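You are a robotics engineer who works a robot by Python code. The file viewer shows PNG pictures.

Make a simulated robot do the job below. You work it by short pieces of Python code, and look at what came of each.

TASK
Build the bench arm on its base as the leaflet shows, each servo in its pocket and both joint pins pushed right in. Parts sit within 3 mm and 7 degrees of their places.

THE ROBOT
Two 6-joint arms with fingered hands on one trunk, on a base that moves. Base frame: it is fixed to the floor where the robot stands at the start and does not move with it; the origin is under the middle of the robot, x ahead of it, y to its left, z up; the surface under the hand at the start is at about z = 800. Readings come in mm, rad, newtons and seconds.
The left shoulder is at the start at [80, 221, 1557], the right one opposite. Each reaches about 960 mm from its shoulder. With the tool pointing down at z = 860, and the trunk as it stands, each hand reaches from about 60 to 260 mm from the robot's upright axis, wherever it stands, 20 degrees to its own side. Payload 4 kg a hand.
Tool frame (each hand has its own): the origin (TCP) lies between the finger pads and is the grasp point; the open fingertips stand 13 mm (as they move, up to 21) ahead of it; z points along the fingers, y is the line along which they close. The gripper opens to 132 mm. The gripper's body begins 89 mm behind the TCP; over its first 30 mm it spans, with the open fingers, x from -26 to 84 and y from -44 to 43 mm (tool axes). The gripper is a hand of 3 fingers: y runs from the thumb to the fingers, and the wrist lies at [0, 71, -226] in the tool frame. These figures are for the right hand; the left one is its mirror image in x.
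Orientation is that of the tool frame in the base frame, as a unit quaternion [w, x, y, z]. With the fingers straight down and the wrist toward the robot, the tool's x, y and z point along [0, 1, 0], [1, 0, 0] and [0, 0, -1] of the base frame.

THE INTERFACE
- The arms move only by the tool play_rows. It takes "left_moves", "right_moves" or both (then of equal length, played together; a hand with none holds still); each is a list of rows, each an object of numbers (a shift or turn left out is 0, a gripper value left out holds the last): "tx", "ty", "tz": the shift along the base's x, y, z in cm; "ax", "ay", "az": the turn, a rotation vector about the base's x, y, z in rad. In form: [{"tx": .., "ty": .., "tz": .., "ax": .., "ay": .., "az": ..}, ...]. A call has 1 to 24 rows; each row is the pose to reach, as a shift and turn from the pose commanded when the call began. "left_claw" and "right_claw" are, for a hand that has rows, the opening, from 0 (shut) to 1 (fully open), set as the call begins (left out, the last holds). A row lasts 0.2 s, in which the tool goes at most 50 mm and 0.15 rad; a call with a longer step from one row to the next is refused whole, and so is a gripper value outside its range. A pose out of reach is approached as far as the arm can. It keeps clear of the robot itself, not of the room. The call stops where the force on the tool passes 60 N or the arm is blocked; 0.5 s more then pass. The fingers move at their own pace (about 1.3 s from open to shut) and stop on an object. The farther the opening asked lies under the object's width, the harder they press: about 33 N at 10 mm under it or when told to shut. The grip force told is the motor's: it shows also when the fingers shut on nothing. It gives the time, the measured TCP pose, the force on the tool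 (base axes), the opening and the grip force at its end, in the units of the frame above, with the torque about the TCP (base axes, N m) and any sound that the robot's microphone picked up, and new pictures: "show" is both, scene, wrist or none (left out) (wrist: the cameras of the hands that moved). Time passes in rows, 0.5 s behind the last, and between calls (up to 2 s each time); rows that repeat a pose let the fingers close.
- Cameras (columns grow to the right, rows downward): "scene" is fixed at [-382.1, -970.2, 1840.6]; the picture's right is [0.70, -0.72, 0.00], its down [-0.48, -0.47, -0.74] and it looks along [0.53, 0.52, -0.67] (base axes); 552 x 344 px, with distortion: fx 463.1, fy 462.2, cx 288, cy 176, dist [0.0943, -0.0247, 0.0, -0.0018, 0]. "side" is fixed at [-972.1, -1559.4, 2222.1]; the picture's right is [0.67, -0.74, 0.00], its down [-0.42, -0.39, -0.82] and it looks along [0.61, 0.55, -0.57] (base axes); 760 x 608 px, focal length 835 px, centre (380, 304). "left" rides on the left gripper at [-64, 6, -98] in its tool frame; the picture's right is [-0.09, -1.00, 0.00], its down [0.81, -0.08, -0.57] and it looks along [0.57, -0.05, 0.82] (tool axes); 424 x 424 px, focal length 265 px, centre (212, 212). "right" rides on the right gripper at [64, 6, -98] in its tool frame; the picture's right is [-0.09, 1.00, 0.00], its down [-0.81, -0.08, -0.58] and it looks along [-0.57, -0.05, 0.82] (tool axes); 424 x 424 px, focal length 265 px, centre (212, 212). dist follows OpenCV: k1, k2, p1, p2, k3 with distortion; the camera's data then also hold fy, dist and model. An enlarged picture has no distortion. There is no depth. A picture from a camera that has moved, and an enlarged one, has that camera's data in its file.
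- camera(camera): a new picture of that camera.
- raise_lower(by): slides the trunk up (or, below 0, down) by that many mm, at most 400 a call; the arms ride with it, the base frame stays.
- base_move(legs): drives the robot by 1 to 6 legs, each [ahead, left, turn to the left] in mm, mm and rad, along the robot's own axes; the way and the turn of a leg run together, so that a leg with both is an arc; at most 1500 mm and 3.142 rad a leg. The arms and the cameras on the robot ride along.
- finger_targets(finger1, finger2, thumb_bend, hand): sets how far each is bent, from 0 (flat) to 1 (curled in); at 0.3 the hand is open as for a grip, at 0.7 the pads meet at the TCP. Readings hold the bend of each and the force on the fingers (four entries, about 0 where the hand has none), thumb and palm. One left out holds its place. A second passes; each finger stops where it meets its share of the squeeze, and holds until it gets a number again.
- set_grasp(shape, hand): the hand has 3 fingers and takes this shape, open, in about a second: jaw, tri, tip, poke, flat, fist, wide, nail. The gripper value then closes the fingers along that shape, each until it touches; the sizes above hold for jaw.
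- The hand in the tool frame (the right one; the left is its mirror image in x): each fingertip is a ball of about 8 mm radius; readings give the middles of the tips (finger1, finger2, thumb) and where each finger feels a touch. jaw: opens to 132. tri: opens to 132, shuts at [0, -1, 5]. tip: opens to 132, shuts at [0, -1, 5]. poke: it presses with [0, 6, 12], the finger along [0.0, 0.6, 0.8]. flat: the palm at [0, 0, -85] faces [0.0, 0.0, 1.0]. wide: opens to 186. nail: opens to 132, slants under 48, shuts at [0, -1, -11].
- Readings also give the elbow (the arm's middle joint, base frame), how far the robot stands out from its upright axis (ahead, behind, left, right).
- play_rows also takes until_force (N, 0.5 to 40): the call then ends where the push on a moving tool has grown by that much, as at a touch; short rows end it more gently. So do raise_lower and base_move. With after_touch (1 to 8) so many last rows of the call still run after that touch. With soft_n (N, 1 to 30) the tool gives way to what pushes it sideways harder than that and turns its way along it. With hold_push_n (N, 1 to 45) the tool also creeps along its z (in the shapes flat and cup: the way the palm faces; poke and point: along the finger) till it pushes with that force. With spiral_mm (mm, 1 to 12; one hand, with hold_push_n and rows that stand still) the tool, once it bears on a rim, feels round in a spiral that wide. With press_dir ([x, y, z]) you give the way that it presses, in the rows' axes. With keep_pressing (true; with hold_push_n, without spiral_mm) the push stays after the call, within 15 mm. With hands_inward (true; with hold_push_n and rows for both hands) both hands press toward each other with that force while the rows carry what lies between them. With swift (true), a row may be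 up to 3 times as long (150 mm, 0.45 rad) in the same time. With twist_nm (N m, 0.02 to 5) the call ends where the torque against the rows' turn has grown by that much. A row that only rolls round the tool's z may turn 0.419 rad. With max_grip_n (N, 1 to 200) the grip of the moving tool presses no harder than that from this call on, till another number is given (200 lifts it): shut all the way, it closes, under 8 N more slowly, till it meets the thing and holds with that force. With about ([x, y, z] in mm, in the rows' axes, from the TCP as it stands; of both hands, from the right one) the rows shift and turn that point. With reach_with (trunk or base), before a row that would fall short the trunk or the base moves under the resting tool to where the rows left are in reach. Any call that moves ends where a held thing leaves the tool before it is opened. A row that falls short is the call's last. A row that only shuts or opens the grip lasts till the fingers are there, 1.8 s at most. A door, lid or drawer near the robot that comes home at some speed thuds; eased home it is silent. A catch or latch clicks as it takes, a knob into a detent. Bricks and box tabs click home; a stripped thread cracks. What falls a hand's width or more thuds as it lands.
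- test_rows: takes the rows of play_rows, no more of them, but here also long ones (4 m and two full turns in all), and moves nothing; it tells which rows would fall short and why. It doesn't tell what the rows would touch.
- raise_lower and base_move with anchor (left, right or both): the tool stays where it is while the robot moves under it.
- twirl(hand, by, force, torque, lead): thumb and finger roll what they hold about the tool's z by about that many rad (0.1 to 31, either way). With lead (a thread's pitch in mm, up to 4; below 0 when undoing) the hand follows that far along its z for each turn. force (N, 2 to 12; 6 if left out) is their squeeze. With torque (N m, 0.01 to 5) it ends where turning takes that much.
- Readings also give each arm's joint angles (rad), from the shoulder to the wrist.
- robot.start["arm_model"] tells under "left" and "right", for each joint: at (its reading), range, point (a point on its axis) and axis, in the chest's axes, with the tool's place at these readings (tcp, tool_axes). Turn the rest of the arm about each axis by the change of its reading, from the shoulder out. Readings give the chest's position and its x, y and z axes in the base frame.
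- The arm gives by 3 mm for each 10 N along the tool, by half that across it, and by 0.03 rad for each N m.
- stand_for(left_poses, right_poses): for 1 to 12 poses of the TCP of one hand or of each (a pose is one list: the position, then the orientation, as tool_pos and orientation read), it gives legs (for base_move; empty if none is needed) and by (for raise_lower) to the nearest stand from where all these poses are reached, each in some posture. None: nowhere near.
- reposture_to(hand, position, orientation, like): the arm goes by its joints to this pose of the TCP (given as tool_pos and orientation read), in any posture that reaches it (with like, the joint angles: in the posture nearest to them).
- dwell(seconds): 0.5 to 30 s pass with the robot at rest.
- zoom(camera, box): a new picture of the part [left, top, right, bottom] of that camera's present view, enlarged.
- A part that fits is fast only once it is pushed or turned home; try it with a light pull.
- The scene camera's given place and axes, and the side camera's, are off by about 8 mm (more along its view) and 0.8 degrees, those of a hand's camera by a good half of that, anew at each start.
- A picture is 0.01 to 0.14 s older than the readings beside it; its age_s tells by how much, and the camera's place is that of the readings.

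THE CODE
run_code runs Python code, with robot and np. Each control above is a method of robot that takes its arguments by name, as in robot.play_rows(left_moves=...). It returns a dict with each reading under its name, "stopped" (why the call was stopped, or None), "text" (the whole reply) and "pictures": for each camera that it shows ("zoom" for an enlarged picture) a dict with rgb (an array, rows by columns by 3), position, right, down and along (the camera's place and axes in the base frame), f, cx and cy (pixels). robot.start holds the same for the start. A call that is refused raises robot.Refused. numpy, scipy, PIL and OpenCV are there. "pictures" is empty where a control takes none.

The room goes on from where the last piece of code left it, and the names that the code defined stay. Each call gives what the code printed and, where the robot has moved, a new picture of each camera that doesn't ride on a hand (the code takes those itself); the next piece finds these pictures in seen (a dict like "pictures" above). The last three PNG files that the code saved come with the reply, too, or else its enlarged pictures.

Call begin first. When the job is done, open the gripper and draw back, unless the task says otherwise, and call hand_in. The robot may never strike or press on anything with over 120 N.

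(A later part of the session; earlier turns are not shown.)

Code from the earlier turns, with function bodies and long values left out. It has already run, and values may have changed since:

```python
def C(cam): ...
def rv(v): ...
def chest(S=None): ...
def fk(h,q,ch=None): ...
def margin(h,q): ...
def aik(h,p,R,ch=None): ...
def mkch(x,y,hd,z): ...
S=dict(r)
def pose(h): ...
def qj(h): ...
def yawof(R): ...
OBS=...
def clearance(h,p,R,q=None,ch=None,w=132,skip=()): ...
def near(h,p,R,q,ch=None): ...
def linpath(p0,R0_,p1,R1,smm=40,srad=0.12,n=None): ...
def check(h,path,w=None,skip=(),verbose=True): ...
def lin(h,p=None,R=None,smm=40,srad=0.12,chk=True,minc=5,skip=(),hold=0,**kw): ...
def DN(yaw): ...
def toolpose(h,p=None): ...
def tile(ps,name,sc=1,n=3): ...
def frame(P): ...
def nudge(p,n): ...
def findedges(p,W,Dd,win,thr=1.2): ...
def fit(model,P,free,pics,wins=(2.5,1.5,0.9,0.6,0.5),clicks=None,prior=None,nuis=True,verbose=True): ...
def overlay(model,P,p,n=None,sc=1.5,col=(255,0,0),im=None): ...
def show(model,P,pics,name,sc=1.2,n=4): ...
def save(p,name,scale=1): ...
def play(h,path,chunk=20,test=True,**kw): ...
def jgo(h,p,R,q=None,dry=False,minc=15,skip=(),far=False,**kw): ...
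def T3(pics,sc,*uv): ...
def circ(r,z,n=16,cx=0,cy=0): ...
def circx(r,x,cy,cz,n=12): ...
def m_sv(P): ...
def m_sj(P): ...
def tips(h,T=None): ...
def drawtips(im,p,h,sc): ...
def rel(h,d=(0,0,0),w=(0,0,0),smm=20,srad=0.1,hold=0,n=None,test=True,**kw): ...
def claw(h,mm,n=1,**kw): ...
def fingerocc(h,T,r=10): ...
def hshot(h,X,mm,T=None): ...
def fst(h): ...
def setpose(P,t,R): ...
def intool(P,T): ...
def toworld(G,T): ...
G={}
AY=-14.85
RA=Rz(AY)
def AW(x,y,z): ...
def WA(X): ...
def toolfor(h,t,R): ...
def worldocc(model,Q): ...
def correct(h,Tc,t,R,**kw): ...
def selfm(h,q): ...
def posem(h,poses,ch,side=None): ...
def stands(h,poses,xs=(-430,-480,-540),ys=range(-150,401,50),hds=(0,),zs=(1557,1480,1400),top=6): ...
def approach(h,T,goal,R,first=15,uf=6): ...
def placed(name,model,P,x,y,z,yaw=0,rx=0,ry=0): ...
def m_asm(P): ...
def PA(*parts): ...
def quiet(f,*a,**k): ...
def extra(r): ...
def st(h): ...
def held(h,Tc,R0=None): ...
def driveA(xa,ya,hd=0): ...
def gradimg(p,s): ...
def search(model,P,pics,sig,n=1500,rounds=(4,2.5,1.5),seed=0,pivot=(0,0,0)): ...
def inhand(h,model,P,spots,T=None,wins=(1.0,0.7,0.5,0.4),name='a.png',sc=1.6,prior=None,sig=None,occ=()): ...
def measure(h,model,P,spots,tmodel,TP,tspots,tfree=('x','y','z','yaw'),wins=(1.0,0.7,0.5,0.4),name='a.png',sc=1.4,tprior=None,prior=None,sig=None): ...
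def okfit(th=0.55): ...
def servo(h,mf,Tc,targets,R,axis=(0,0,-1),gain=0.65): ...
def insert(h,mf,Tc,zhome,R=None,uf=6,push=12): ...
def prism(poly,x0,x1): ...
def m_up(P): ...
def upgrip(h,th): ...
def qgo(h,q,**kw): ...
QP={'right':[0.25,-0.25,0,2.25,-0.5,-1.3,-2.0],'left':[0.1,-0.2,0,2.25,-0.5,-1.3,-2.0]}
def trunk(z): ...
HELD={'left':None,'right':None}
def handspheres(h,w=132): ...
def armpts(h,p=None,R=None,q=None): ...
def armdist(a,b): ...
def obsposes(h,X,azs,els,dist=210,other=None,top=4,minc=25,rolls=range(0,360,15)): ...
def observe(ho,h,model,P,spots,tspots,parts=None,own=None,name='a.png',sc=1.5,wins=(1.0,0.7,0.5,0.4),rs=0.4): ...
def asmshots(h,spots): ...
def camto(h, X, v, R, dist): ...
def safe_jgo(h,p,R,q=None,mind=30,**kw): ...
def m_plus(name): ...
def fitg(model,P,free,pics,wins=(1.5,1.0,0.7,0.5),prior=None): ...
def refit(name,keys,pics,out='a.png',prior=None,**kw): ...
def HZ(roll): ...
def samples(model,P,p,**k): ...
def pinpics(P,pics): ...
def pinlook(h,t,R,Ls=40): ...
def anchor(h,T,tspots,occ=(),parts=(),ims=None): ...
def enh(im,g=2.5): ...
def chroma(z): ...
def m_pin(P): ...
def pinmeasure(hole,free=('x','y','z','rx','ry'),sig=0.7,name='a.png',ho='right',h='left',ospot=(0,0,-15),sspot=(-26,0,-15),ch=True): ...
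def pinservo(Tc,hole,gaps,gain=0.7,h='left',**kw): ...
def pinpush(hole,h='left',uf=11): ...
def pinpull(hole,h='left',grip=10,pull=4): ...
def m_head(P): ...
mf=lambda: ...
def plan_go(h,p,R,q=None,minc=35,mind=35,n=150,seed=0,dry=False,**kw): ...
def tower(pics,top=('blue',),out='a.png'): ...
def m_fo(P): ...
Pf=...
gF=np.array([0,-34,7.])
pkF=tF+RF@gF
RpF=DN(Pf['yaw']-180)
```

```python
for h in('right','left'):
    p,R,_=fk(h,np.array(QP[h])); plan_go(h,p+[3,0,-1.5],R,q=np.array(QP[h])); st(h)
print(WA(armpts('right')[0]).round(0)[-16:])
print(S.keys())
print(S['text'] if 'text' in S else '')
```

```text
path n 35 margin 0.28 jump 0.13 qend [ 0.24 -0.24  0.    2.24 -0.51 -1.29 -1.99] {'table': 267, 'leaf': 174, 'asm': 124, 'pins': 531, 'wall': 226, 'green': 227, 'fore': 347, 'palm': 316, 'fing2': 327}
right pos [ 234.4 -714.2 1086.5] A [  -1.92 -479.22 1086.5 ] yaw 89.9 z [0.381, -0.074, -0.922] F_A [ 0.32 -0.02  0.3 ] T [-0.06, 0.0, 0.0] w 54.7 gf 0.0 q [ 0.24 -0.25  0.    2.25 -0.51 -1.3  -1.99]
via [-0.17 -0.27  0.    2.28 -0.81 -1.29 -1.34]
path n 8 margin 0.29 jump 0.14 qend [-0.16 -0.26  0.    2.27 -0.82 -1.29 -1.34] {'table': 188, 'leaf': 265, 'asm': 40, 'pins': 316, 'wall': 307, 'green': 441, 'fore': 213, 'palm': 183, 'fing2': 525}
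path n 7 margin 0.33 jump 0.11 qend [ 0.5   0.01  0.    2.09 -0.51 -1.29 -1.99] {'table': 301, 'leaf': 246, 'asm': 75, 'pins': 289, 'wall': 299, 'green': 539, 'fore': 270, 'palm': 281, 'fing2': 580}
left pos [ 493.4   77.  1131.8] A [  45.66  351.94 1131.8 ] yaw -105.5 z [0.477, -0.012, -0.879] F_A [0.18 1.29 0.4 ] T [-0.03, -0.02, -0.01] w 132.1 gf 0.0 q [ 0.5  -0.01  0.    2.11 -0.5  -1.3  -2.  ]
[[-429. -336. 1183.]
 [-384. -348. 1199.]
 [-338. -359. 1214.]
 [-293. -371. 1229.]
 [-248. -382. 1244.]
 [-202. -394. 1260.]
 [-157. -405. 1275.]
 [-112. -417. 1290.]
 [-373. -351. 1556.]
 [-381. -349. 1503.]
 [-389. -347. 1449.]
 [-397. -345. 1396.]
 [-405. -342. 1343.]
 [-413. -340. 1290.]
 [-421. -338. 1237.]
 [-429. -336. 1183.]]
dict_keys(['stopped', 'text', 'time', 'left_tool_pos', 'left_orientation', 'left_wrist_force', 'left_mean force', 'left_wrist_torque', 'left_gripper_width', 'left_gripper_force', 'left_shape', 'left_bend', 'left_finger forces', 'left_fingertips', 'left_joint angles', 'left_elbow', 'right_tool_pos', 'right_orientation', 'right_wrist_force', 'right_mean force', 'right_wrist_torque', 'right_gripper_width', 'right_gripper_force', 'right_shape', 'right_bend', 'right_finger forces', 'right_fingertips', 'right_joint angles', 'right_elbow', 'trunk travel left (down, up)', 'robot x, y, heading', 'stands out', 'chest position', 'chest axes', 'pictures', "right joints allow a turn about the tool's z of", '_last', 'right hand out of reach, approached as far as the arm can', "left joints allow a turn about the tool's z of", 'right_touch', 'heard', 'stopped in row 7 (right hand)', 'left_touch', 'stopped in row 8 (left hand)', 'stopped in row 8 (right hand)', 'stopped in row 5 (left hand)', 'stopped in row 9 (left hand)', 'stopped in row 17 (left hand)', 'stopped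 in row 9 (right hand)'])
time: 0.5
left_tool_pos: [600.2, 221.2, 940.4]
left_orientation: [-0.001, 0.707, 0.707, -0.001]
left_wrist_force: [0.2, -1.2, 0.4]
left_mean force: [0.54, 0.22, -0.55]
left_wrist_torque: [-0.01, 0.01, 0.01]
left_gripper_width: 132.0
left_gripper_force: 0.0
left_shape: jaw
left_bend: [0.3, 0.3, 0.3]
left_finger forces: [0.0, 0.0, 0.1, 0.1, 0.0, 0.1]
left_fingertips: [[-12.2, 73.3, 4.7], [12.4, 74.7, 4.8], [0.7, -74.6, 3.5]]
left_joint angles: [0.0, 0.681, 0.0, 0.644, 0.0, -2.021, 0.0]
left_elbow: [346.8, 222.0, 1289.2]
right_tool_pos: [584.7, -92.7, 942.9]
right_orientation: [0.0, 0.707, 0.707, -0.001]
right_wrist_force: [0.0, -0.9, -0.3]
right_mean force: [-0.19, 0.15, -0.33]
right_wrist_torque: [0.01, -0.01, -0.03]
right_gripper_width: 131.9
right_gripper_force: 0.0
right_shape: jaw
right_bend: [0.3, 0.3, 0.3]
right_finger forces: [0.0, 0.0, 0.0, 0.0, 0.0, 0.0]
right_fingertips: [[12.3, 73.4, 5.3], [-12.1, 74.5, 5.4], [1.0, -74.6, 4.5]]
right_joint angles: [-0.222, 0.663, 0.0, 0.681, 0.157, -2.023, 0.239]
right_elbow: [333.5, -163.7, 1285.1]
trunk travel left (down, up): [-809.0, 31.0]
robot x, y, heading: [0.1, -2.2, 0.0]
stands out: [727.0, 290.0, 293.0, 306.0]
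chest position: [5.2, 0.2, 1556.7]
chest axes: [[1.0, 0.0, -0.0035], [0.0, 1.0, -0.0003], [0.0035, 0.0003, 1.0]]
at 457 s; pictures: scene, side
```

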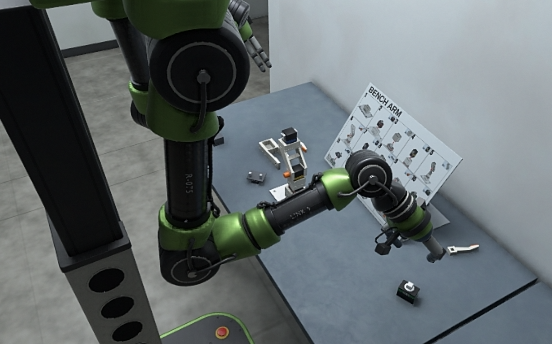

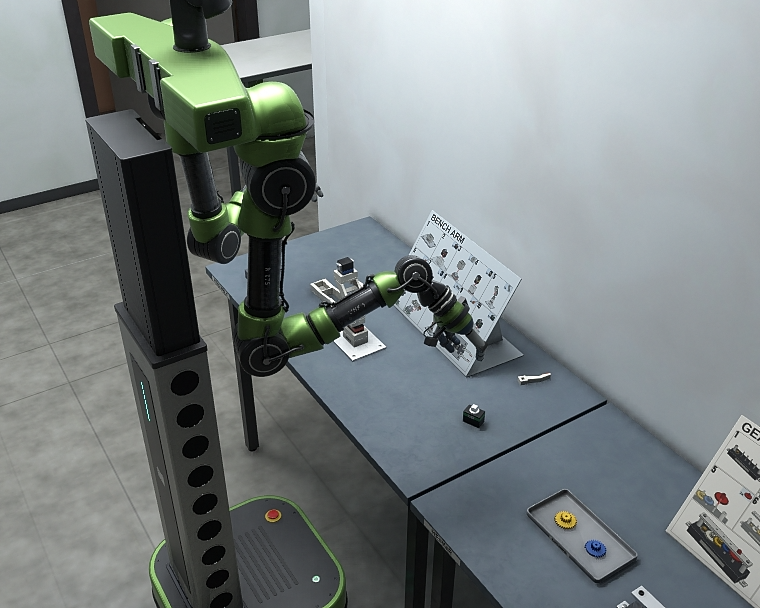

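```python
driveA(-452,170); driveA(-400,170); trunk(1570)
st('left'); st('right')
tF,RF=frame(Pf); print(WA(tF),pkF,WA(pkF),yawof(RpF), gF)
for dz in(0,25,60,100): print(dz,posem('left',[(pkF+[0,0,dz],RpF)],chest()))
print(posem('left',[(AW(0,12,1037),DN(165.15))],chest()),posem('left',[(AW(0,12,1100),DN(165.15))],chest()))
```

```text
robot (array([-33.23,  30.19]), np.float64(-14.975707756174067)) [-32.1, 28.1, -0.262] None
A [-451.39  171.72    0.  ]
robot (array([12.37, 12.99]), np.float64(-14.975707756174067)) [17.0, 10.1, -0.264] None
A [-402.9   166.78    0.  ]
chest [19.5, 12.1, 1567.5]
left pos [ 618.5  352.6 1145.4] A [  95.95  650.39 1145.4 ] yaw -105.4 z [0.473, -0.011, -0.881] F_A [ 0.55  0.66 -0.4 ] T [-0.01, -0.04, 0.06] w 132.1 gf 0.0 q [ 0.51 -0.01  0.    2.12 -0.5  -1.3  -2.01]
right pos [ 362.3 -438.6 1099.4] A [  51.08 -180.04 1099.4 ] yaw 90.1 z [0.381, -0.069, -0.922] F_A [-0.63 -0.37 -0.5 ] T [-0.06, -0.01, -0.02] w 54.7 gf 0.1 q [ 0.24 -0.26  0.    2.25 -0.51 -1.3  -1.99]
[ 46.43 170.69 814.08] [455.74 -65.36 821.08] [ 45.74 204.68 821.08] -13.693161832959333 [  0. -34.   7.]
0 (np.float64(0.19551527797388663), [array([-0.39,  0.43,  0.  ,  0.65,  0.26, -1.72,  0.37])])
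25 (np.float64(0.16079208390753674), [array([-0.39,  0.36,  0.  ,  0.84,  0.27, -1.85,  0.4 ])])
60 (np.float64(0.027070122239345684), [array([-0.39,  0.3 ,  0.  ,  1.03,  0.29, -1.98,  0.44])])
100 (np.float64(-0.10338229693067014), [array([-0.39,  0.27,  0.  ,  1.21,  0.31, -2.11,  0.49])])
(np.float64(0.5811911361286639), [array([-0.98,  0.2 ,  0.  ,  1.64, -0.58, -1.43, -2.2 ])]) (np.float64(0.4343571833663695), [array([-0.98,  0.24,  0.  ,  1.77, -0.57, -1.57, -2.29])])
at 463 s; pictures: scene, side
```

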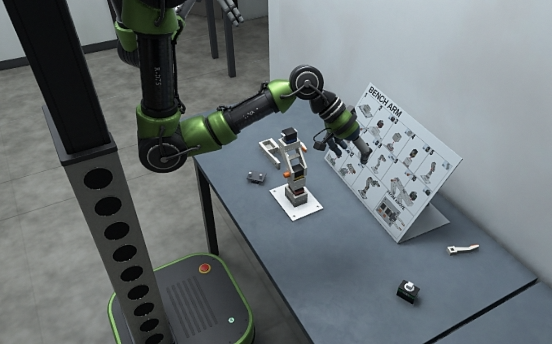

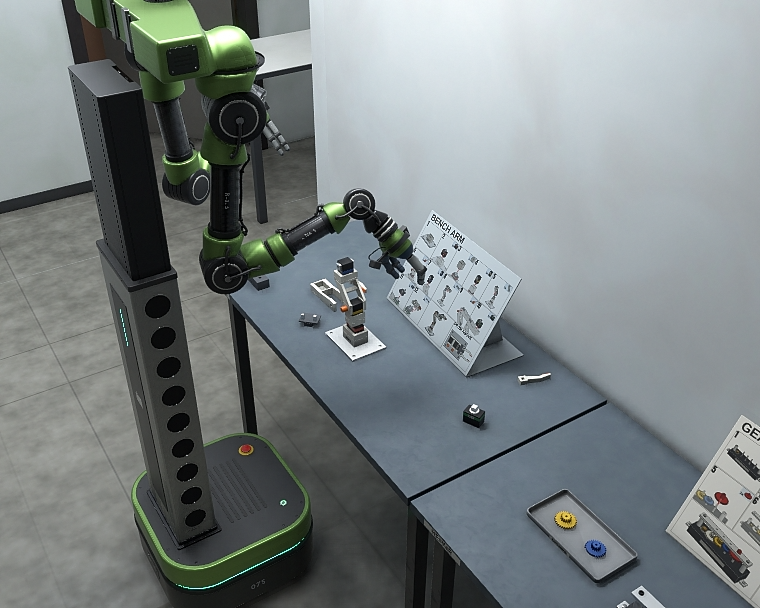

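```python
claw('left',78)
q=posem('left',[(pkF+[0,0,45],RpF)],chest())[1][0]; print(q,margin('left',q),clearance('left',pkF+[0,0,45],RpF,q,w=78))
print(clearance('left',pkF,RpF,posem('left',[(pkF,RpF)],chest())[1][0],w=78))
Rt_=rv(RA[:,1]*np.radians(-12))@RpF; print(Rt_[:,2]@RA)
q1=posem('left',[(pkF+[0,0,100],Rt_)],chest()); print(q1,clearance('left',pkF+[0,0,100],Rt_,q1[1][0],w=78))
print(plan_go('left',pkF+[0,0,100],Rt_,q=q1[1][0],dry=True))
pth=jgo('left',pkF+[0,0,100],Rt_,q=q1[1][0],dry=True)
```

```text
[-0.39  0.33  0.    0.95  0.28 -1.92  0.42] 0.08321506764110032 {'table': 53.07504006388956, 'leaf': 125.07326459344691, 'asm': 57.61408838362131, 'pins': 182.9431414386254, 'wall': 217.62018001770423, 'green': 538.8300740544054, 'fore': 27.15912179865596, 'palm': 46.79732052982349, 'fing2': 568.6440827822322}
{'table': 8.07504006388956, 'leaf': 111.31781151113805, 'asm': 72.3592888489196, 'pins': 178.16351078348018, 'wall': 217.81962272698576, 'green': 530.9879484327391, 'fore': 10.220496202991857, 'palm': 37.57148025077786, 'fing2': 558.430838588952}
[ 0.21 -0.   -0.98]
(np.float64(0.024611502093505155), [array([-0.43,  0.13,  0.  ,  1.41,  0.23, -1.98,  0.5 ])]) {'table': 98.41444432869423, 'leaf': 154.12476063348848, 'asm': 53.484863240601555, 'pins': 196.1153799839975, 'wall': 266.3499077445795, 'green': 554.3101874250764, 'fore': 70.57305852382686, 'palm': 78.54785572196725, 'fing2': 593.3321719215162}
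None
path n 20 margin 0.02 jump 0.14 qend [-0.43  0.13  0.    1.41  0.23 -1.98  0.5 ] {'table': 98, 'leaf': 141, 'asm': 53, 'pins': 196, 'wall': 159, 'green': 554, 'fore': 70, 'palm': 78, 'fing2': 593}
at 465 s; pictures: scene, side
```

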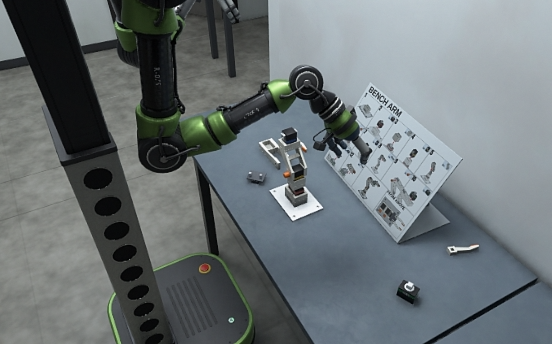

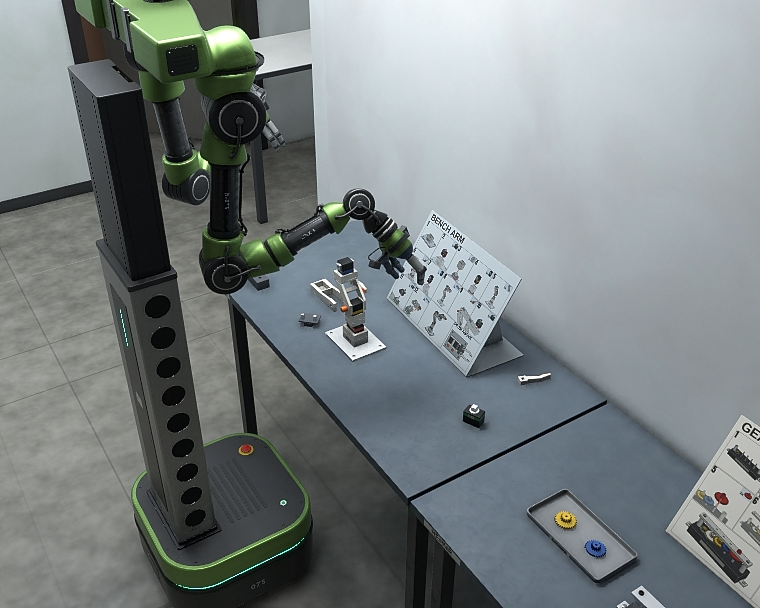

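```python
Rt_=rv(RA[:,1]*np.radians(-12))@RpF; p1=pkF+RA@[0,25,75]
q1=posem('left',[(p1,Rt_)],chest()); print(q1)
plan_go('left',p1,Rt_,q=q1[1][0],minc=30)
T=toolpose('left'); VF=[hshot('left',tF+RF@[0,-55,0],150,T),hshot('left',tF+RF@[0,-5,0],75,T)]
lin('left',pkF+[0,0,45],RpF,smm=15,hold=2); st('left')
T=toolpose('left'); VF+=[hshot('left',tF+RF@[0,-55,0],150,T),hshot('left',tF+RF@[0,-5,0],75,T)]
Q=dict(Pf); Q.pop('_N',None); Q=search(m_fo,Q,VF,dict(x=1.5,y=1.5,yaw=1),n=300)
Q=fit(m_fo,Q,['x','y','z','yaw'],VF,wins=(1.5,1,.7,.5),prior=dict(z=(814.3,0.7))); show(m_fo,Q,VF,'a.png',1.5,2)
```

```text
(np.float64(0.08093342321032249), [array([-0.38,  0.12,  0.  ,  1.36,  0.2 , -1.93,  0.43])])
path n 20 margin 0.08 jump 0.13 qend [-0.38  0.12  0.    1.36  0.2  -1.93  0.43] {'table': 73, 'leaf': 148, 'asm': 76, 'pins': 166, 'wall': 163, 'green': 571, 'fore': 46, 'palm': 74, 'fing2': 607}
left pos [454.7 -65.2 865.7] A [ 44.69 204.57 865.7 ] yaw -13.6 z [0.002, -0.003, -1.0] F_A [0.  0.  0.1] T [0.03, -0.01, 0.0] w 77.2 gf 0.1 q [-0.39  0.3   0.    1.    0.28 -1.93  0.43]
x=446.88±0.26 y=-97.34±0.26 z=813.71±0.24 yaw=166.34±0.04 | inl ['630/695', '367/417', '624/710', '364/390'] | nuis max 0.7
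at 471 s; pictures: scene, side, a.png
```

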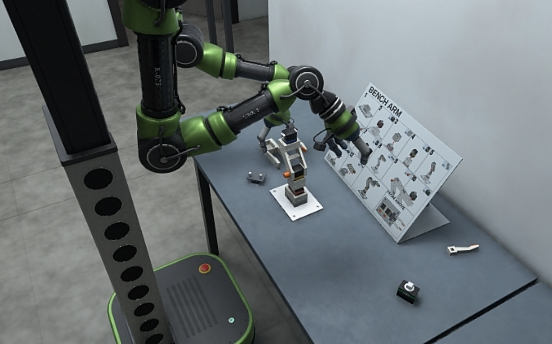

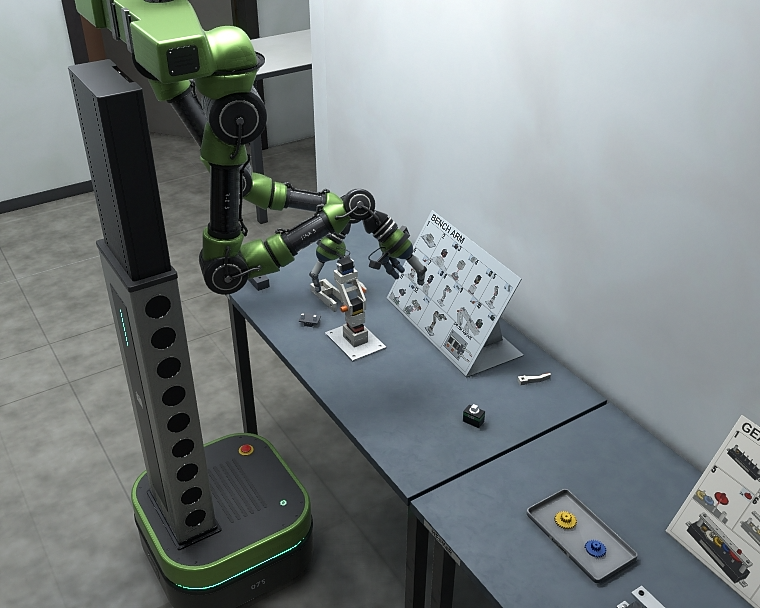

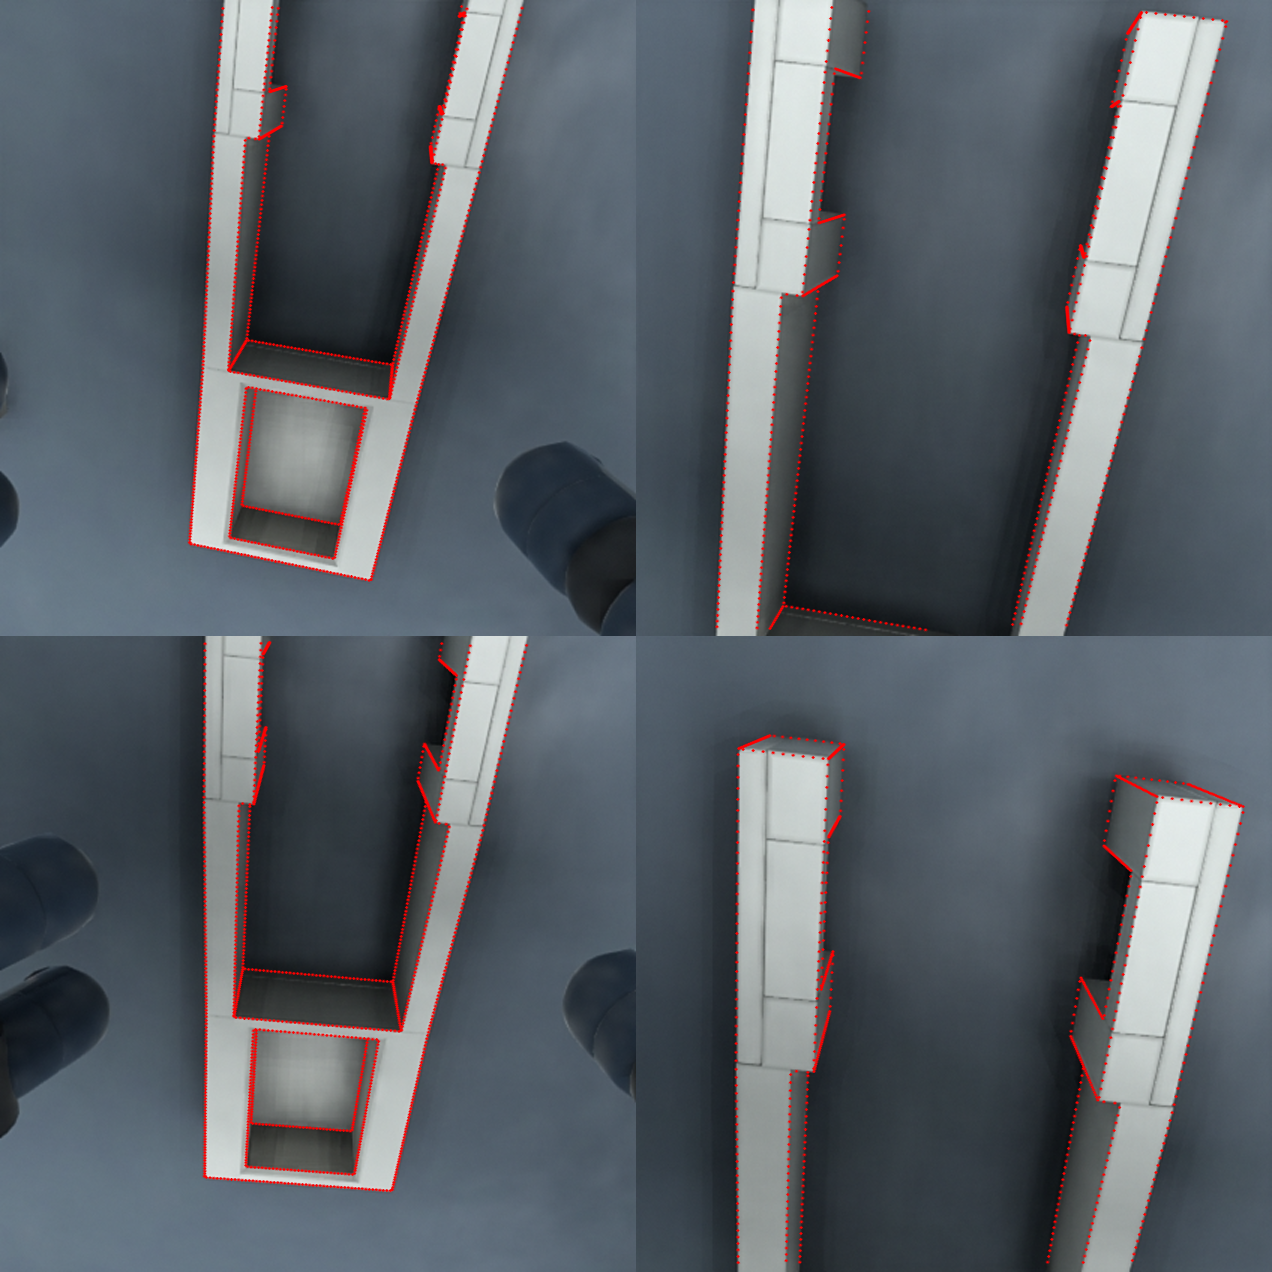

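```python
Q2=fit(m_fo,Q,['x','y','z','yaw'],VF[2:],wins=(1,.7,.5),nuis=False,prior=dict(z=(814.0,0.7)))
Pf.update({k:Q2[k] for k in('x','y','z','yaw')}); tF,RF=frame(Pf); RpF=DN(Pf['yaw']-180)
approach('left',T,tF+RF@gF,RpF,first=20,uf=5)
T=toolpose('left'); G['left']=intool(Pf,T); print(G['left'])
sp_fo=[((0,-50,0),140),((0,0,0),75)]
Q,zs=inhand('left',m_fo,Pf,sp_fo,T=T)
```

```text
x=446.54±0.02 y=-97.14±0.03 z=813.83±0.05 yaw=166.36±0.02 | inl ['624/710', '362/390'] | nuis max 0.0
  approach [ -0.2    0.47 -44.69] [ 0.26  0.22 -0.03]
left pos [455.3 -62.6 821. ] A [ 44.61 207.23 821.  ] yaw -13.6 z [-0.004, 0.002, -1.0] F_A [ 0.33 -0.84  1.2 ] T [0.01, 0.02, 0.0] w 77.2 gf 0.0 q [-0.39  0.4   0.    0.7   0.27 -1.75  0.37]
(array([-35.57,  -0.93,   7.43]), array([[ 0., -1.,  0.],
       [-1., -0., -0.],
       [ 0., -0., -1.]]))
x=-0.44±0.02 y=0.25±0.03 z=1.18±0.07 yaw=-0.01±0.02 rx=-0.05±0.05 ry=0.09±0.07 | inl ['636/698', '366/392'] | nuis max 0.0
  in tool [-35.82  -0.49   6.24] axes [[0.0, -1.0, 0.0], [-1.0, -0.0, -0.004], [0.004, -0.0, -1.0]]
at 474 s; pictures: scene, side, a.png
```

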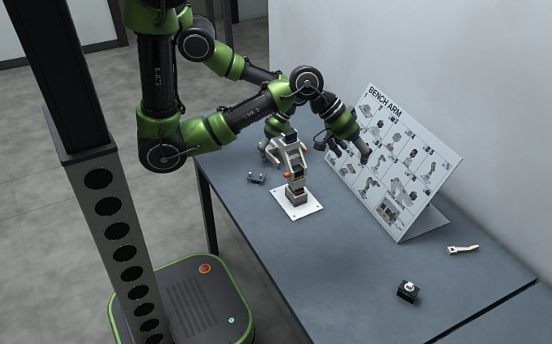

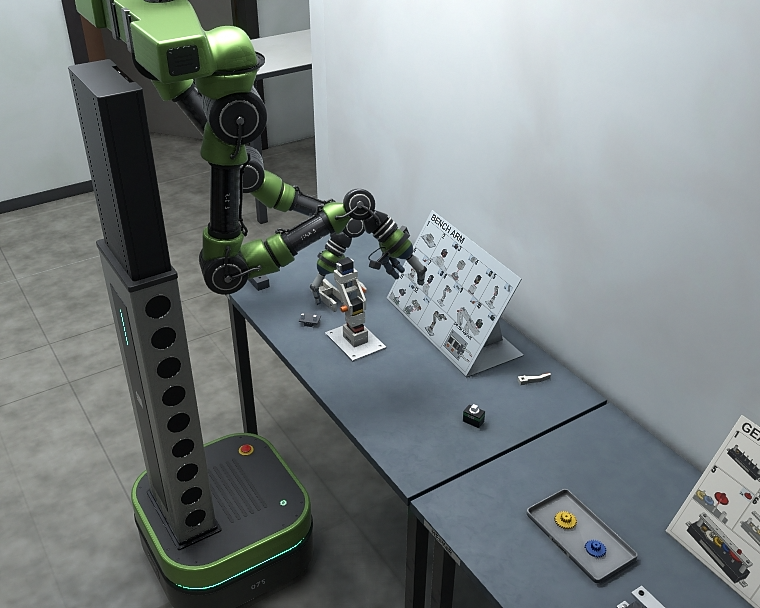

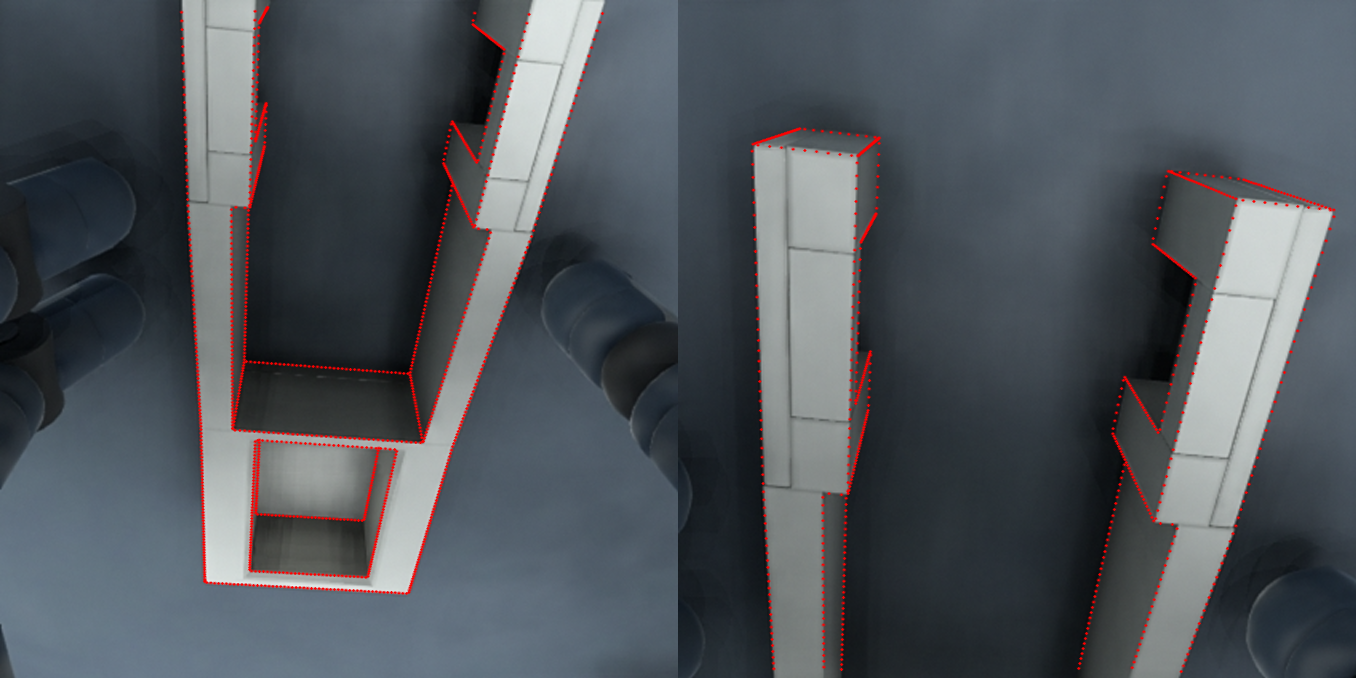

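```python
claw('left',58,1); claw('left',0,1,max_grip_n=30); claw('left',0,2); fst('left')
rel('left',[0,0,25],smm=6,hold=2); st('left'); fst('left')
Q,zs=inhand('left',m_fo,Pf,sp_fo,sig=1.5)
OBS.pop('fore')
HELD['left']=np.array([[x,y,z,12.] for x in(-17,17) for y in np.linspace(6,-113,8) for z in(-5,4)])
```

```text
fingers [14.9, 14.8, 0.0, 0.1, 29.7, 0.0] [[-12.1, 32.2, 5.2], [12.0, 31.5, 5.2], [0.1, -30.9, 3.1]] w 47.9 gf 29.5 F [-0.2, 0.1, 0.3]
left pos [455.8 -64.6 846.2] A [ 45.6  205.43 846.2 ] yaw -13.6 z [-0.001, 0.002, -1.0] F_A [ 0.5   0.44 -1.2 ] T [-0.01, 0.0, -0.03] w 47.9 gf 29.7 q [-0.39  0.34  0.    0.87  0.27 -1.86  0.41]
  fingers [14.9, 14.7, 0.0, 0.1, 29.6, 0.0] [[-12.1, 32.2, 5.2], [12.0, 31.5, 5.2], [0.1, -30.9, 3.1]] w 47.9 gf 29.7 F [0.6, 0.3, -1.2]
x=-0.66±0.02 y=-0.20±0.04 z=1.04±0.08 yaw=0.00±0.02 rx=0.45±0.05 ry=-1.08±0.07 | inl ['654/699', '361/395'] | nuis max 0.0
  in tool [-35.62   0.16   5.2 ] axes [[0.001, -1.0, 0.008], [-1.0, -0.0, 0.014], [-0.014, -0.008, -1.0]]
at 479 s; pictures: scene, side, a.png
```

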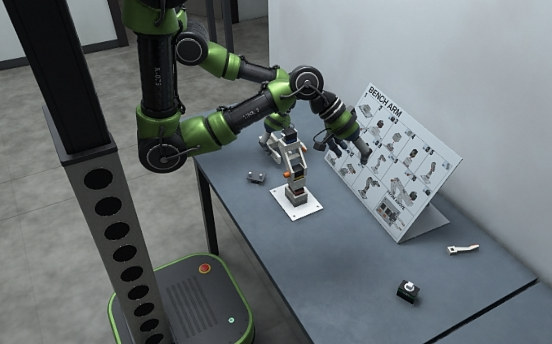

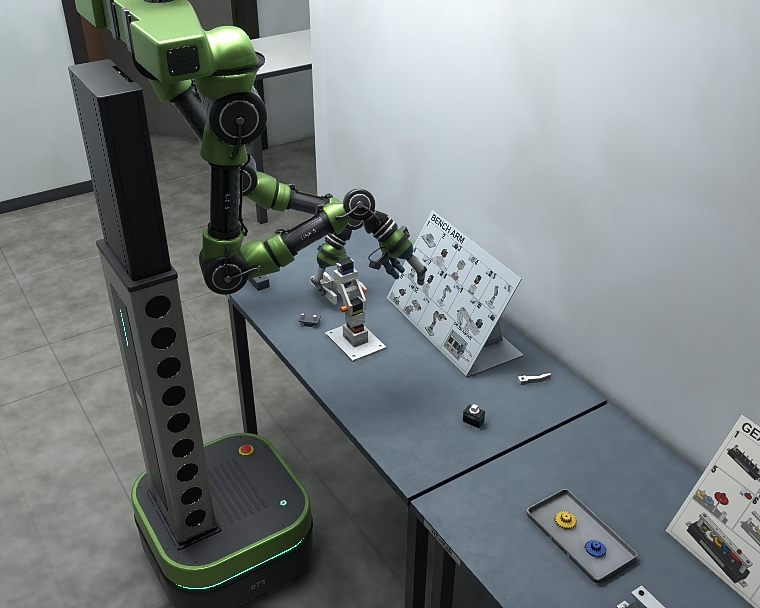

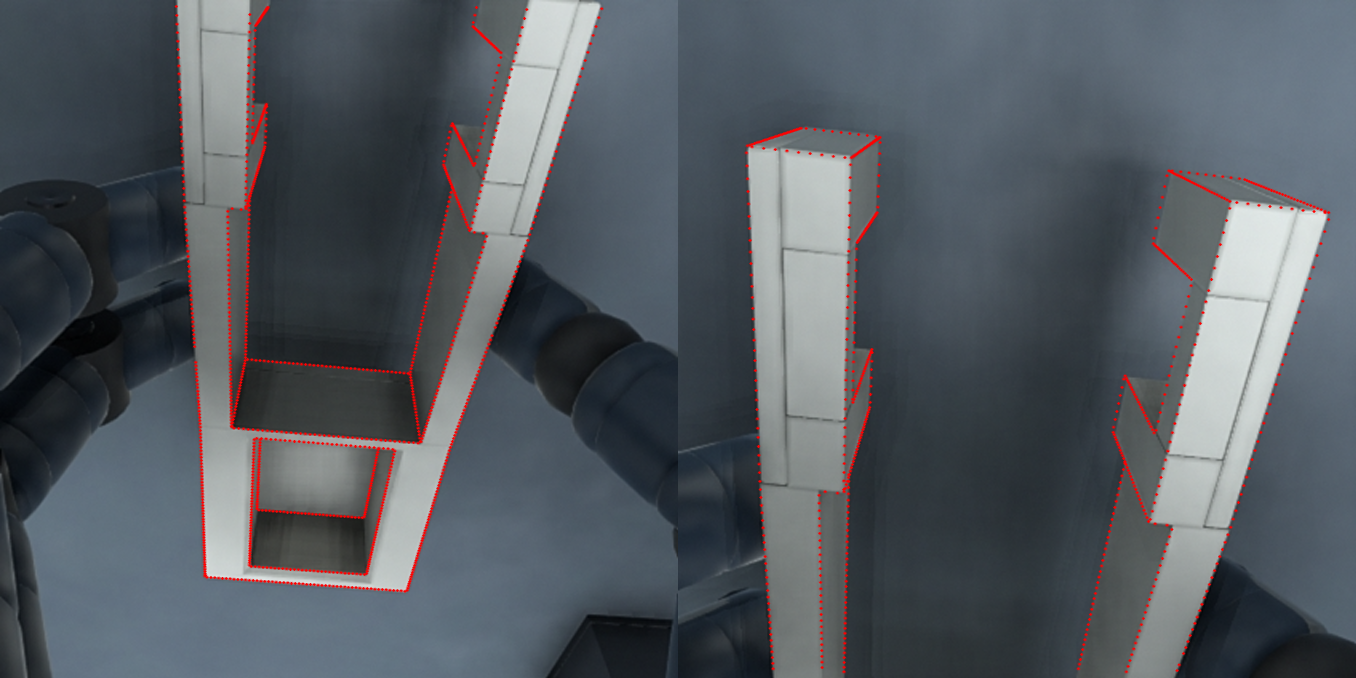

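```python
H2=np.array([0.3,46.0,1030.0])
pp,Rq=toolfor('left',AW(H2[0],H2[1],1090),RA); print(WA(pp),yawof(Rq))
qe=posem('left',[(pp,Rq)],chest(),side=-1); print(qe)
# staged path: up+tilt, then turn at a spot left of the tower
for (xa,ya,z,yaw,tl) in[(50,235,900,-13.6,-14),(60,260,960,30,-14),(60,260,1040,80,-8),(40,230,1110,130,0),(20,150,1115,165,0)]:
    R=rv(RA[:,1]*np.radians(tl))@DN(yaw); p=AW(xa,ya,z); sol=[q for q in aik('left',p,R)[:2] if q[5]<0]
    print(sol[0],round(margin('left',sol[0]),2),round(selfm('left',sol[0]),2),{k:int(v) for k,v in clearance('left',p,R,sol[0],w=50).items()})
```

```text
[   0.55   10.43 1095.49] 165.1752876800113
(np.float64(0.44220401006852605), [array([-0.97,  0.24,  0.  ,  1.77, -0.55, -1.56, -2.28])])
[-0.37  0.09  0.    1.4   0.19 -1.91  0.42] 0.09 1.73 {'table': 72, 'leaf': 153, 'asm': 82, 'pins': 129, 'wall': 269, 'green': 577, 'palm': 81, 'fing2': 609}
[-0.2  -0.    0.    1.68  0.54 -1.82  1.02] 0.19 1.54 {'table': 121, 'leaf': 184, 'asm': 146, 'pins': 136, 'wall': 277, 'green': 624, 'palm': 143, 'fing2': 640}
[-0.16 -0.08  0.    1.96  0.66 -1.55  1.87] 0.45 1.34 {'table': 205, 'leaf': 217, 'asm': 149, 'pins': 212, 'wall': 259, 'green': 651, 'palm': 183, 'fing2': 677}
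[-0.36 -0.07  0.    2.19  0.16 -1.42  2.93] 0.07 1.33 {'table': 286, 'leaf': 265, 'asm': 99, 'pins': 299, 'wall': 294, 'green': 610, 'palm': 251, 'fing2': 656}
[-0.72  0.02  0.    2.1  -0.44 -1.55 -2.54] 0.46 1.41 {'table': 291, 'leaf': 265, 'asm': 49, 'pins': 309, 'wall': 315, 'green': 534, 'palm': 257, 'fing2': 580}
at 479 s; pictures: none, as the robot has not moved
```

```python
WP=[(50,235,890,-25,-14),(60,260,960,-65,-14),(50,250,1040,-115,-8),(30,220,1110,-160,0),(10,130,1115,-195,0)]
for (xa,ya,z,yaw,tl) in WP:
    R=rv(RA[:,1]*np.radians(tl))@DN(yaw); p=AW(xa,ya,z); sol=[q for q in aik('left',p,R)[:2] if q[5]<0]
    print(sol[0],round(margin('left',sol[0]),2),round(selfm('left',sol[0]),2),{k:int(v) for k,v in clearance('left',p,R,sol[0],w=50).items()})
def wpath(h,L,smm=25,srad=0.09):
    p0,R0_=pose(h); path=[]
    for p,R in L: path+=linpath(p0,R0_,np.array(p,float),R,smm,srad); p0,R0_=np.array(p,float),R
    return path
LW=[(AW(xa,ya,z),rv(RA[:,1]*np.radians(tl))@DN(yaw)) for xa,ya,z,yaw,tl in WP]+[(pp+[0,0,15],Rq)]
path=wpath('left',LW); check('left',path)
q=qj('left'); md=1e9
for p_,R_ in path: q=near('left',p_,R_,q); md=min(md,armdist(armpts('left',p_,R_,q),armpts('right')))
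print(md)
```

```text
[-0.4   0.11  0.    1.35  0.07 -1.92  0.25] 0.09 1.76 {'table': 62, 'leaf': 153, 'asm': 81, 'pins': 139, 'wall': 271, 'green': 575, 'palm': 69, 'fing2': 608}
[-0.45  0.08  0.    1.58 -0.41 -2.07 -0.48] -0.07 1.64 {'table': 128, 'leaf': 197, 'asm': 128, 'pins': 184, 'wall': 249, 'green': 625, 'palm': 128, 'fing2': 651}
[-0.56  0.02  0.    1.85 -0.78 -1.95 -1.41] 0.06 1.49 {'table': 211, 'leaf': 189, 'asm': 136, 'pins': 226, 'wall': 250, 'green': 641, 'palm': 192, 'fing2': 652}
[-0.61  0.01  0.    2.09 -0.67 -1.77 -2.17] 0.24 1.44 {'table': 286, 'leaf': 228, 'asm': 96, 'pins': 293, 'wall': 292, 'green': 597, 'palm': 259, 'fing2': 629}
[-0.78  0.04  0.    2.08 -0.47 -1.57 -2.5 ] 0.44 1.41 {'table': 291, 'leaf': 272, 'asm': 48, 'pins': 310, 'wall': 325, 'green': 517, 'palm': 256, 'fing2': 569}
path n 43 margin -0.07 jump 0.13 qend [-0.97  0.25  0.    1.79 -0.55 -1.6  -2.3 ] {'table': 33, 'leaf': 129, 'asm': 45, 'pins': 129, 'wall': 230, 'green': 416, 'palm': 54, 'fing2': 487}
20.980355164136824
at 479 s; pictures: none, as the robot has not moved
```

```python
WP=[(50,235,890,-20,-16),(50,270,950,-60,-26),(40,260,1030,-115,-18),(30,220,1110,-160,-2),(10,130,1118,-195,0)]
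LW=[(AW(xa,ya,z),rv(RA[:,1]*np.radians(tl))@DN(yaw)) for xa,ya,z,yaw,tl in WP]+[(pp+[0,0,15],Rq)]
path=wpath('left',LW); check('left',path)
oth=[]
for dz in(15,-60):
    qq=posem('left',[(pp+[0,0,dz],Rq)],chest(),side=-1)[1][0]; oth.append(armpts('left',pp+[0,0,dz],Rq,qq))
print(WA(oth[1][0])[-16:].round(0))
ob=obsposes('right',AW(0,40,1035),azs=(-10,10,30,50,70,90),els=(0,10,20),dist=210,other=oth,top=12)
```

```text
path n 45 margin 0.07 jump 0.14 qend [-0.97  0.25  0.    1.79 -0.55 -1.6  -2.3 ] {'table': 33, 'leaf': 129, 'asm': 45, 'pins': 128, 'wall': 232, 'green': 416, 'palm': 54, 'fing2': 487}
[[-257.  295. 1208.]
 [-230.  255. 1216.]
 [-203.  214. 1223.]
 [-175.  174. 1231.]
 [-148.  134. 1239.]
 [-121.   94. 1246.]
 [ -94.   53. 1254.]
 [ -67.   13. 1261.]
 [-320.  386. 1569.]
 [-311.  373. 1517.]
 [-302.  360. 1466.]
 [-293.  347. 1414.]
 [-284.  334. 1363.]
 [-275.  321. 1311.]
 [-266.  308. 1260.]
 [-257.  295. 1208.]]
az -10 el 0 roll 345 m 0.38 cl 60 arm 46 [-1.25 -0.69  0.    2.13 -0.76 -1.62  0.47] [ -91.05   58.47 1032.12]
az -10 el 10 roll 135 m 0.47 cl 72 arm 33 [-1.4  -0.41  0.    1.24 -2.29 -1.49 -2.35] [ -89.64   54.74 1054.66]
az -10 el 0 roll 0 m 0.38 cl 56 arm 44 [-1.2  -0.77  0.    2.12 -0.75 -1.33  0.66] [ -90.93   59.13 1032.83]
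az -10 el 20 roll 150 m 0.36 cl 76 arm 34 [-1.46 -0.38  0.    1.43 -2.07 -1.64 -2.21] [ -85.41   52.58 1069.42]
az -10 el 10 roll 120 m 0.49 cl 72 arm 29 [-1.37 -0.5   0.    1.34 -2.32 -1.28 -2.51] [ -89.45   55.69 1054.81]
az -10 el 20 roll 135 m 0.38 cl 75 arm 30 [-1.48 -0.46  0.    1.46 -2.09 -1.49 -2.36] [ -85.09   53.35 1069.93]
az -10 el 0 roll 0 m 0.38 cl 56 arm 44 [-1.2  -0.77  0.    2.12  2.4   1.33 -2.48] [ -90.93   59.13 1032.83]
az -10 el 10 roll 150 m 0.33 cl 73 arm 36 [-1.4  -0.32  0.    1.17 -2.26 -1.68 -2.2 ] [ -89.86   53.87 1054.27]
az -10 el 0 roll 135 m 0.45 cl 45 arm 36 [-1.21 -0.31  0.    0.96  0.57  1.55  0.84] [ -91.57   55.51 1038.69]
az 10 el 0 roll 0 m 0.34 cl 66 arm 33 [-1.07 -0.81  0.    2.17 -0.97 -1.4  -0.04] [ -91.67   25.08 1031.47]
az -10 el 0 roll 120 m 0.65 cl 63 arm 33 [-1.13 -0.42  0.    1.1   0.49  1.3   0.7 ] [ -91.4    56.47 1038.72]
az -10 el 0 roll 345 m 0.33 cl 60 arm 46 [-1.25 -0.69  0.    2.13  2.38  1.62 -2.68] [ -91.05   58.47 1032.12]
at 479 s; pictures: none, as the robot has not moved
```

```python
qr=np.array([-0.1,-0.3,0,2.25,-0.5,-1.3,-2.0])
for q0 in(0.1,0.3,0.45,0.6):
    qr[0]=q0; p,R,_=fk('right',qr); print(q0,WA(p),min(armdist(armpts('right',p,R,qr),a) for a in oth),min(clearance('right',p,R,qr,w=55).values()))
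qr[0]=0.55; qgo('right',qr)
q=qj('left'); md=1e9
for p_,R_ in path: q=near('left',p_,R_,q); md=min(md,armdist(armpts('left',p_,R_,q),armpts('right')))
print(md); assert md>50
path=wpath('left',LW); c=check('left',path); play('left',path+[path[-1]]*2); st('left'); fst('left')
Q,zs=inhand('left',m_fo,Pf,sp_fo,sig=1.5)
```

```text
0.1 [  39.03 -124.88 1082.23] -18.581225853525567 116.55526838488609
0.3 [  17.95 -194.75 1082.13] 27.601354028770743 181.03002948967642
0.45 [  -6.75 -243.64 1082.04] 58.91304265298584 223.30875177595928
0.6 [ -38.49 -288.29 1081.94] 85.69847267106917 257.17410456241714
path n 4 margin 0.32 jump 0.09 qend [ 0.54 -0.3   0.    2.24 -0.51 -1.3  -1.99] {'table': 261, 'leaf': 248, 'asm': 200, 'pins': 533, 'wall': 349, 'green': 256, 'palm': 378, 'fing2': 380}
87.30494380977962
path n 45 margin 0.07 jump 0.14 qend [-0.97  0.25  0.    1.79 -0.55 -1.6  -2.3 ] {'table': 33, 'leaf': 129, 'asm': 45, 'pins': 128, 'wall': 232, 'green': 416, 'palm': 54, 'fing2': 487}
left pos [ 362.7 -242.  1110. ] A [   1.08   10.09 1110.  ] yaw 165.0 z [-0.015, -0.004, -1.0] F_A [0.48 0.54 0.  ] T [0.03, 0.02, 0.0] w 48.1 gf 30.1 q [-0.98  0.25  0.    1.8  -0.55 -1.61 -2.31]
  fingers [14.4, 14.3, 0.0, 0.0, 28.6, 0.1] [[-12.1, 32.2, 5.2], [12.0, 31.5, 5.2], [0.1, -30.9, 3.1]] w 48.1 gf 30.1 F [0.6, 0.4, 0.0]
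x=0.00±0.02 y=0.12±0.03 z=-0.03±0.08 yaw=0.04±0.02 rx=0.22±0.05 ry=-0.10±0.07 | inl ['660/696', '380/400'] | nuis max 0.0
  in tool [-35.74   0.16   5.23] axes [[-0.0, -1.0, 0.012], [-1.0, 0.0, 0.016], [-0.016, -0.012, -1.0]]
at 492 s; pictures: scene, side, a.png
```

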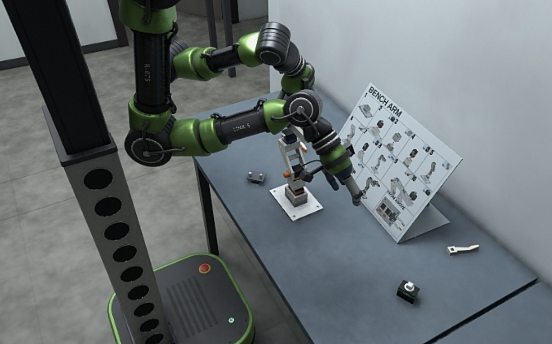

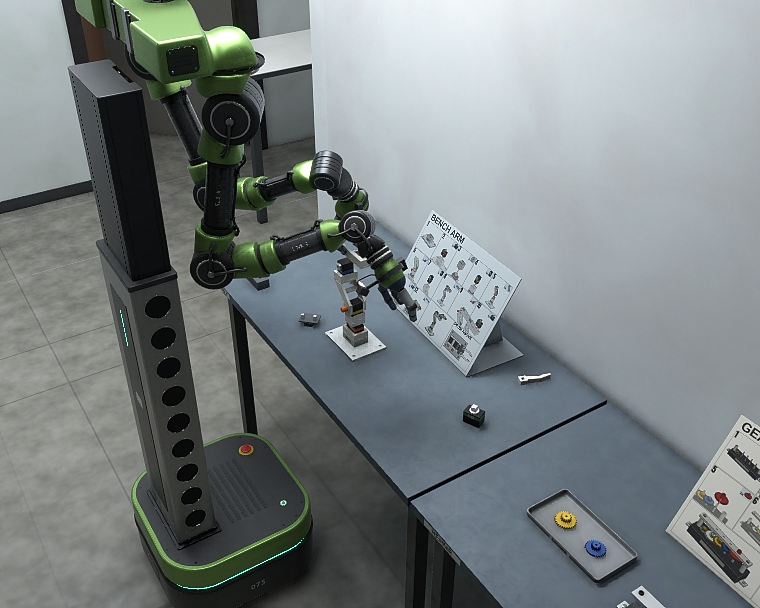

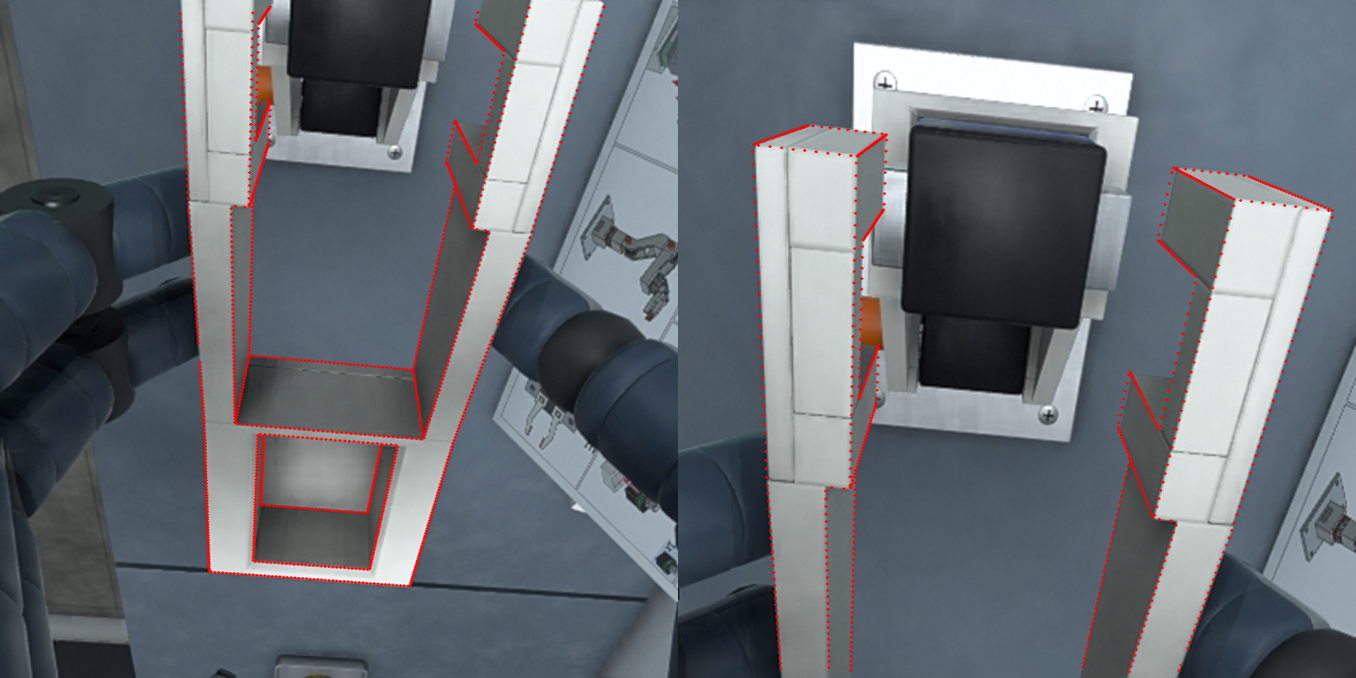

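```python
mf=lambda: measure('left',m_fo,Pf,sp_fo,m_asm,PA('blue','upper'),[((0.3,46,1030),70)],sc=1.45)
Tc=mf()
Tc=servo('left',mf,Tc,[AW(H2[0],H2[1],z) for z in(1080,1066,1061)],RA); st('left')
```

```text
x=0.00±0.02 y=0.00±0.03 z=0.01±0.08 yaw=-0.01±0.02 rx=-0.01±0.05 ry=-0.00±0.07 | inl ['656/697', '381/400'] | nuis max 0.0
  in tool [-35.74   0.16   5.22] axes [[0.0, -1.0, 0.012], [-1.0, 0.0, 0.016], [-0.016, -0.012, -1.0]]
x=0.18±0.03 y=-0.21±0.03 z=0.33±0.19 yaw=0.25±0.06 | inl ['437/546'] | nuis max 0.0
  held in A: [   0.94   46.15 1104.49] rot(deg, A axes) [ 0.29 -0.18 -0.48]
  held A [   0.38   47.32 1079.97] rot [0.16 1.27 0.39] inl [" ['630/696', '367/396'] ", " ['403/489'] "]
  held A [   0.14   46.53 1065.93] rot [ 0.08 -0.1  -0.09] inl [" ['639/696', '379/396'] ", " ['339/431'] "]
  held A [   1.17   46.04 1061.65] rot [ 0.06 -0.11 -0.05] inl [" ['630/696', '375/396'] ", " ['322/424'] "]
left pos [ 362.  -243.1 1066.8] A [   0.68    8.85 1066.8 ] yaw 165.3 z [-0.001, -0.011, -1.0] F_A [-0.48 -0.13 -0.7 ] T [0.01, 0.0, 0.01] w 48.0 gf 30.2 q [-0.99  0.21  0.    1.72 -0.57 -1.5  -2.23]
at 496 s; pictures: scene, side, a.png
```

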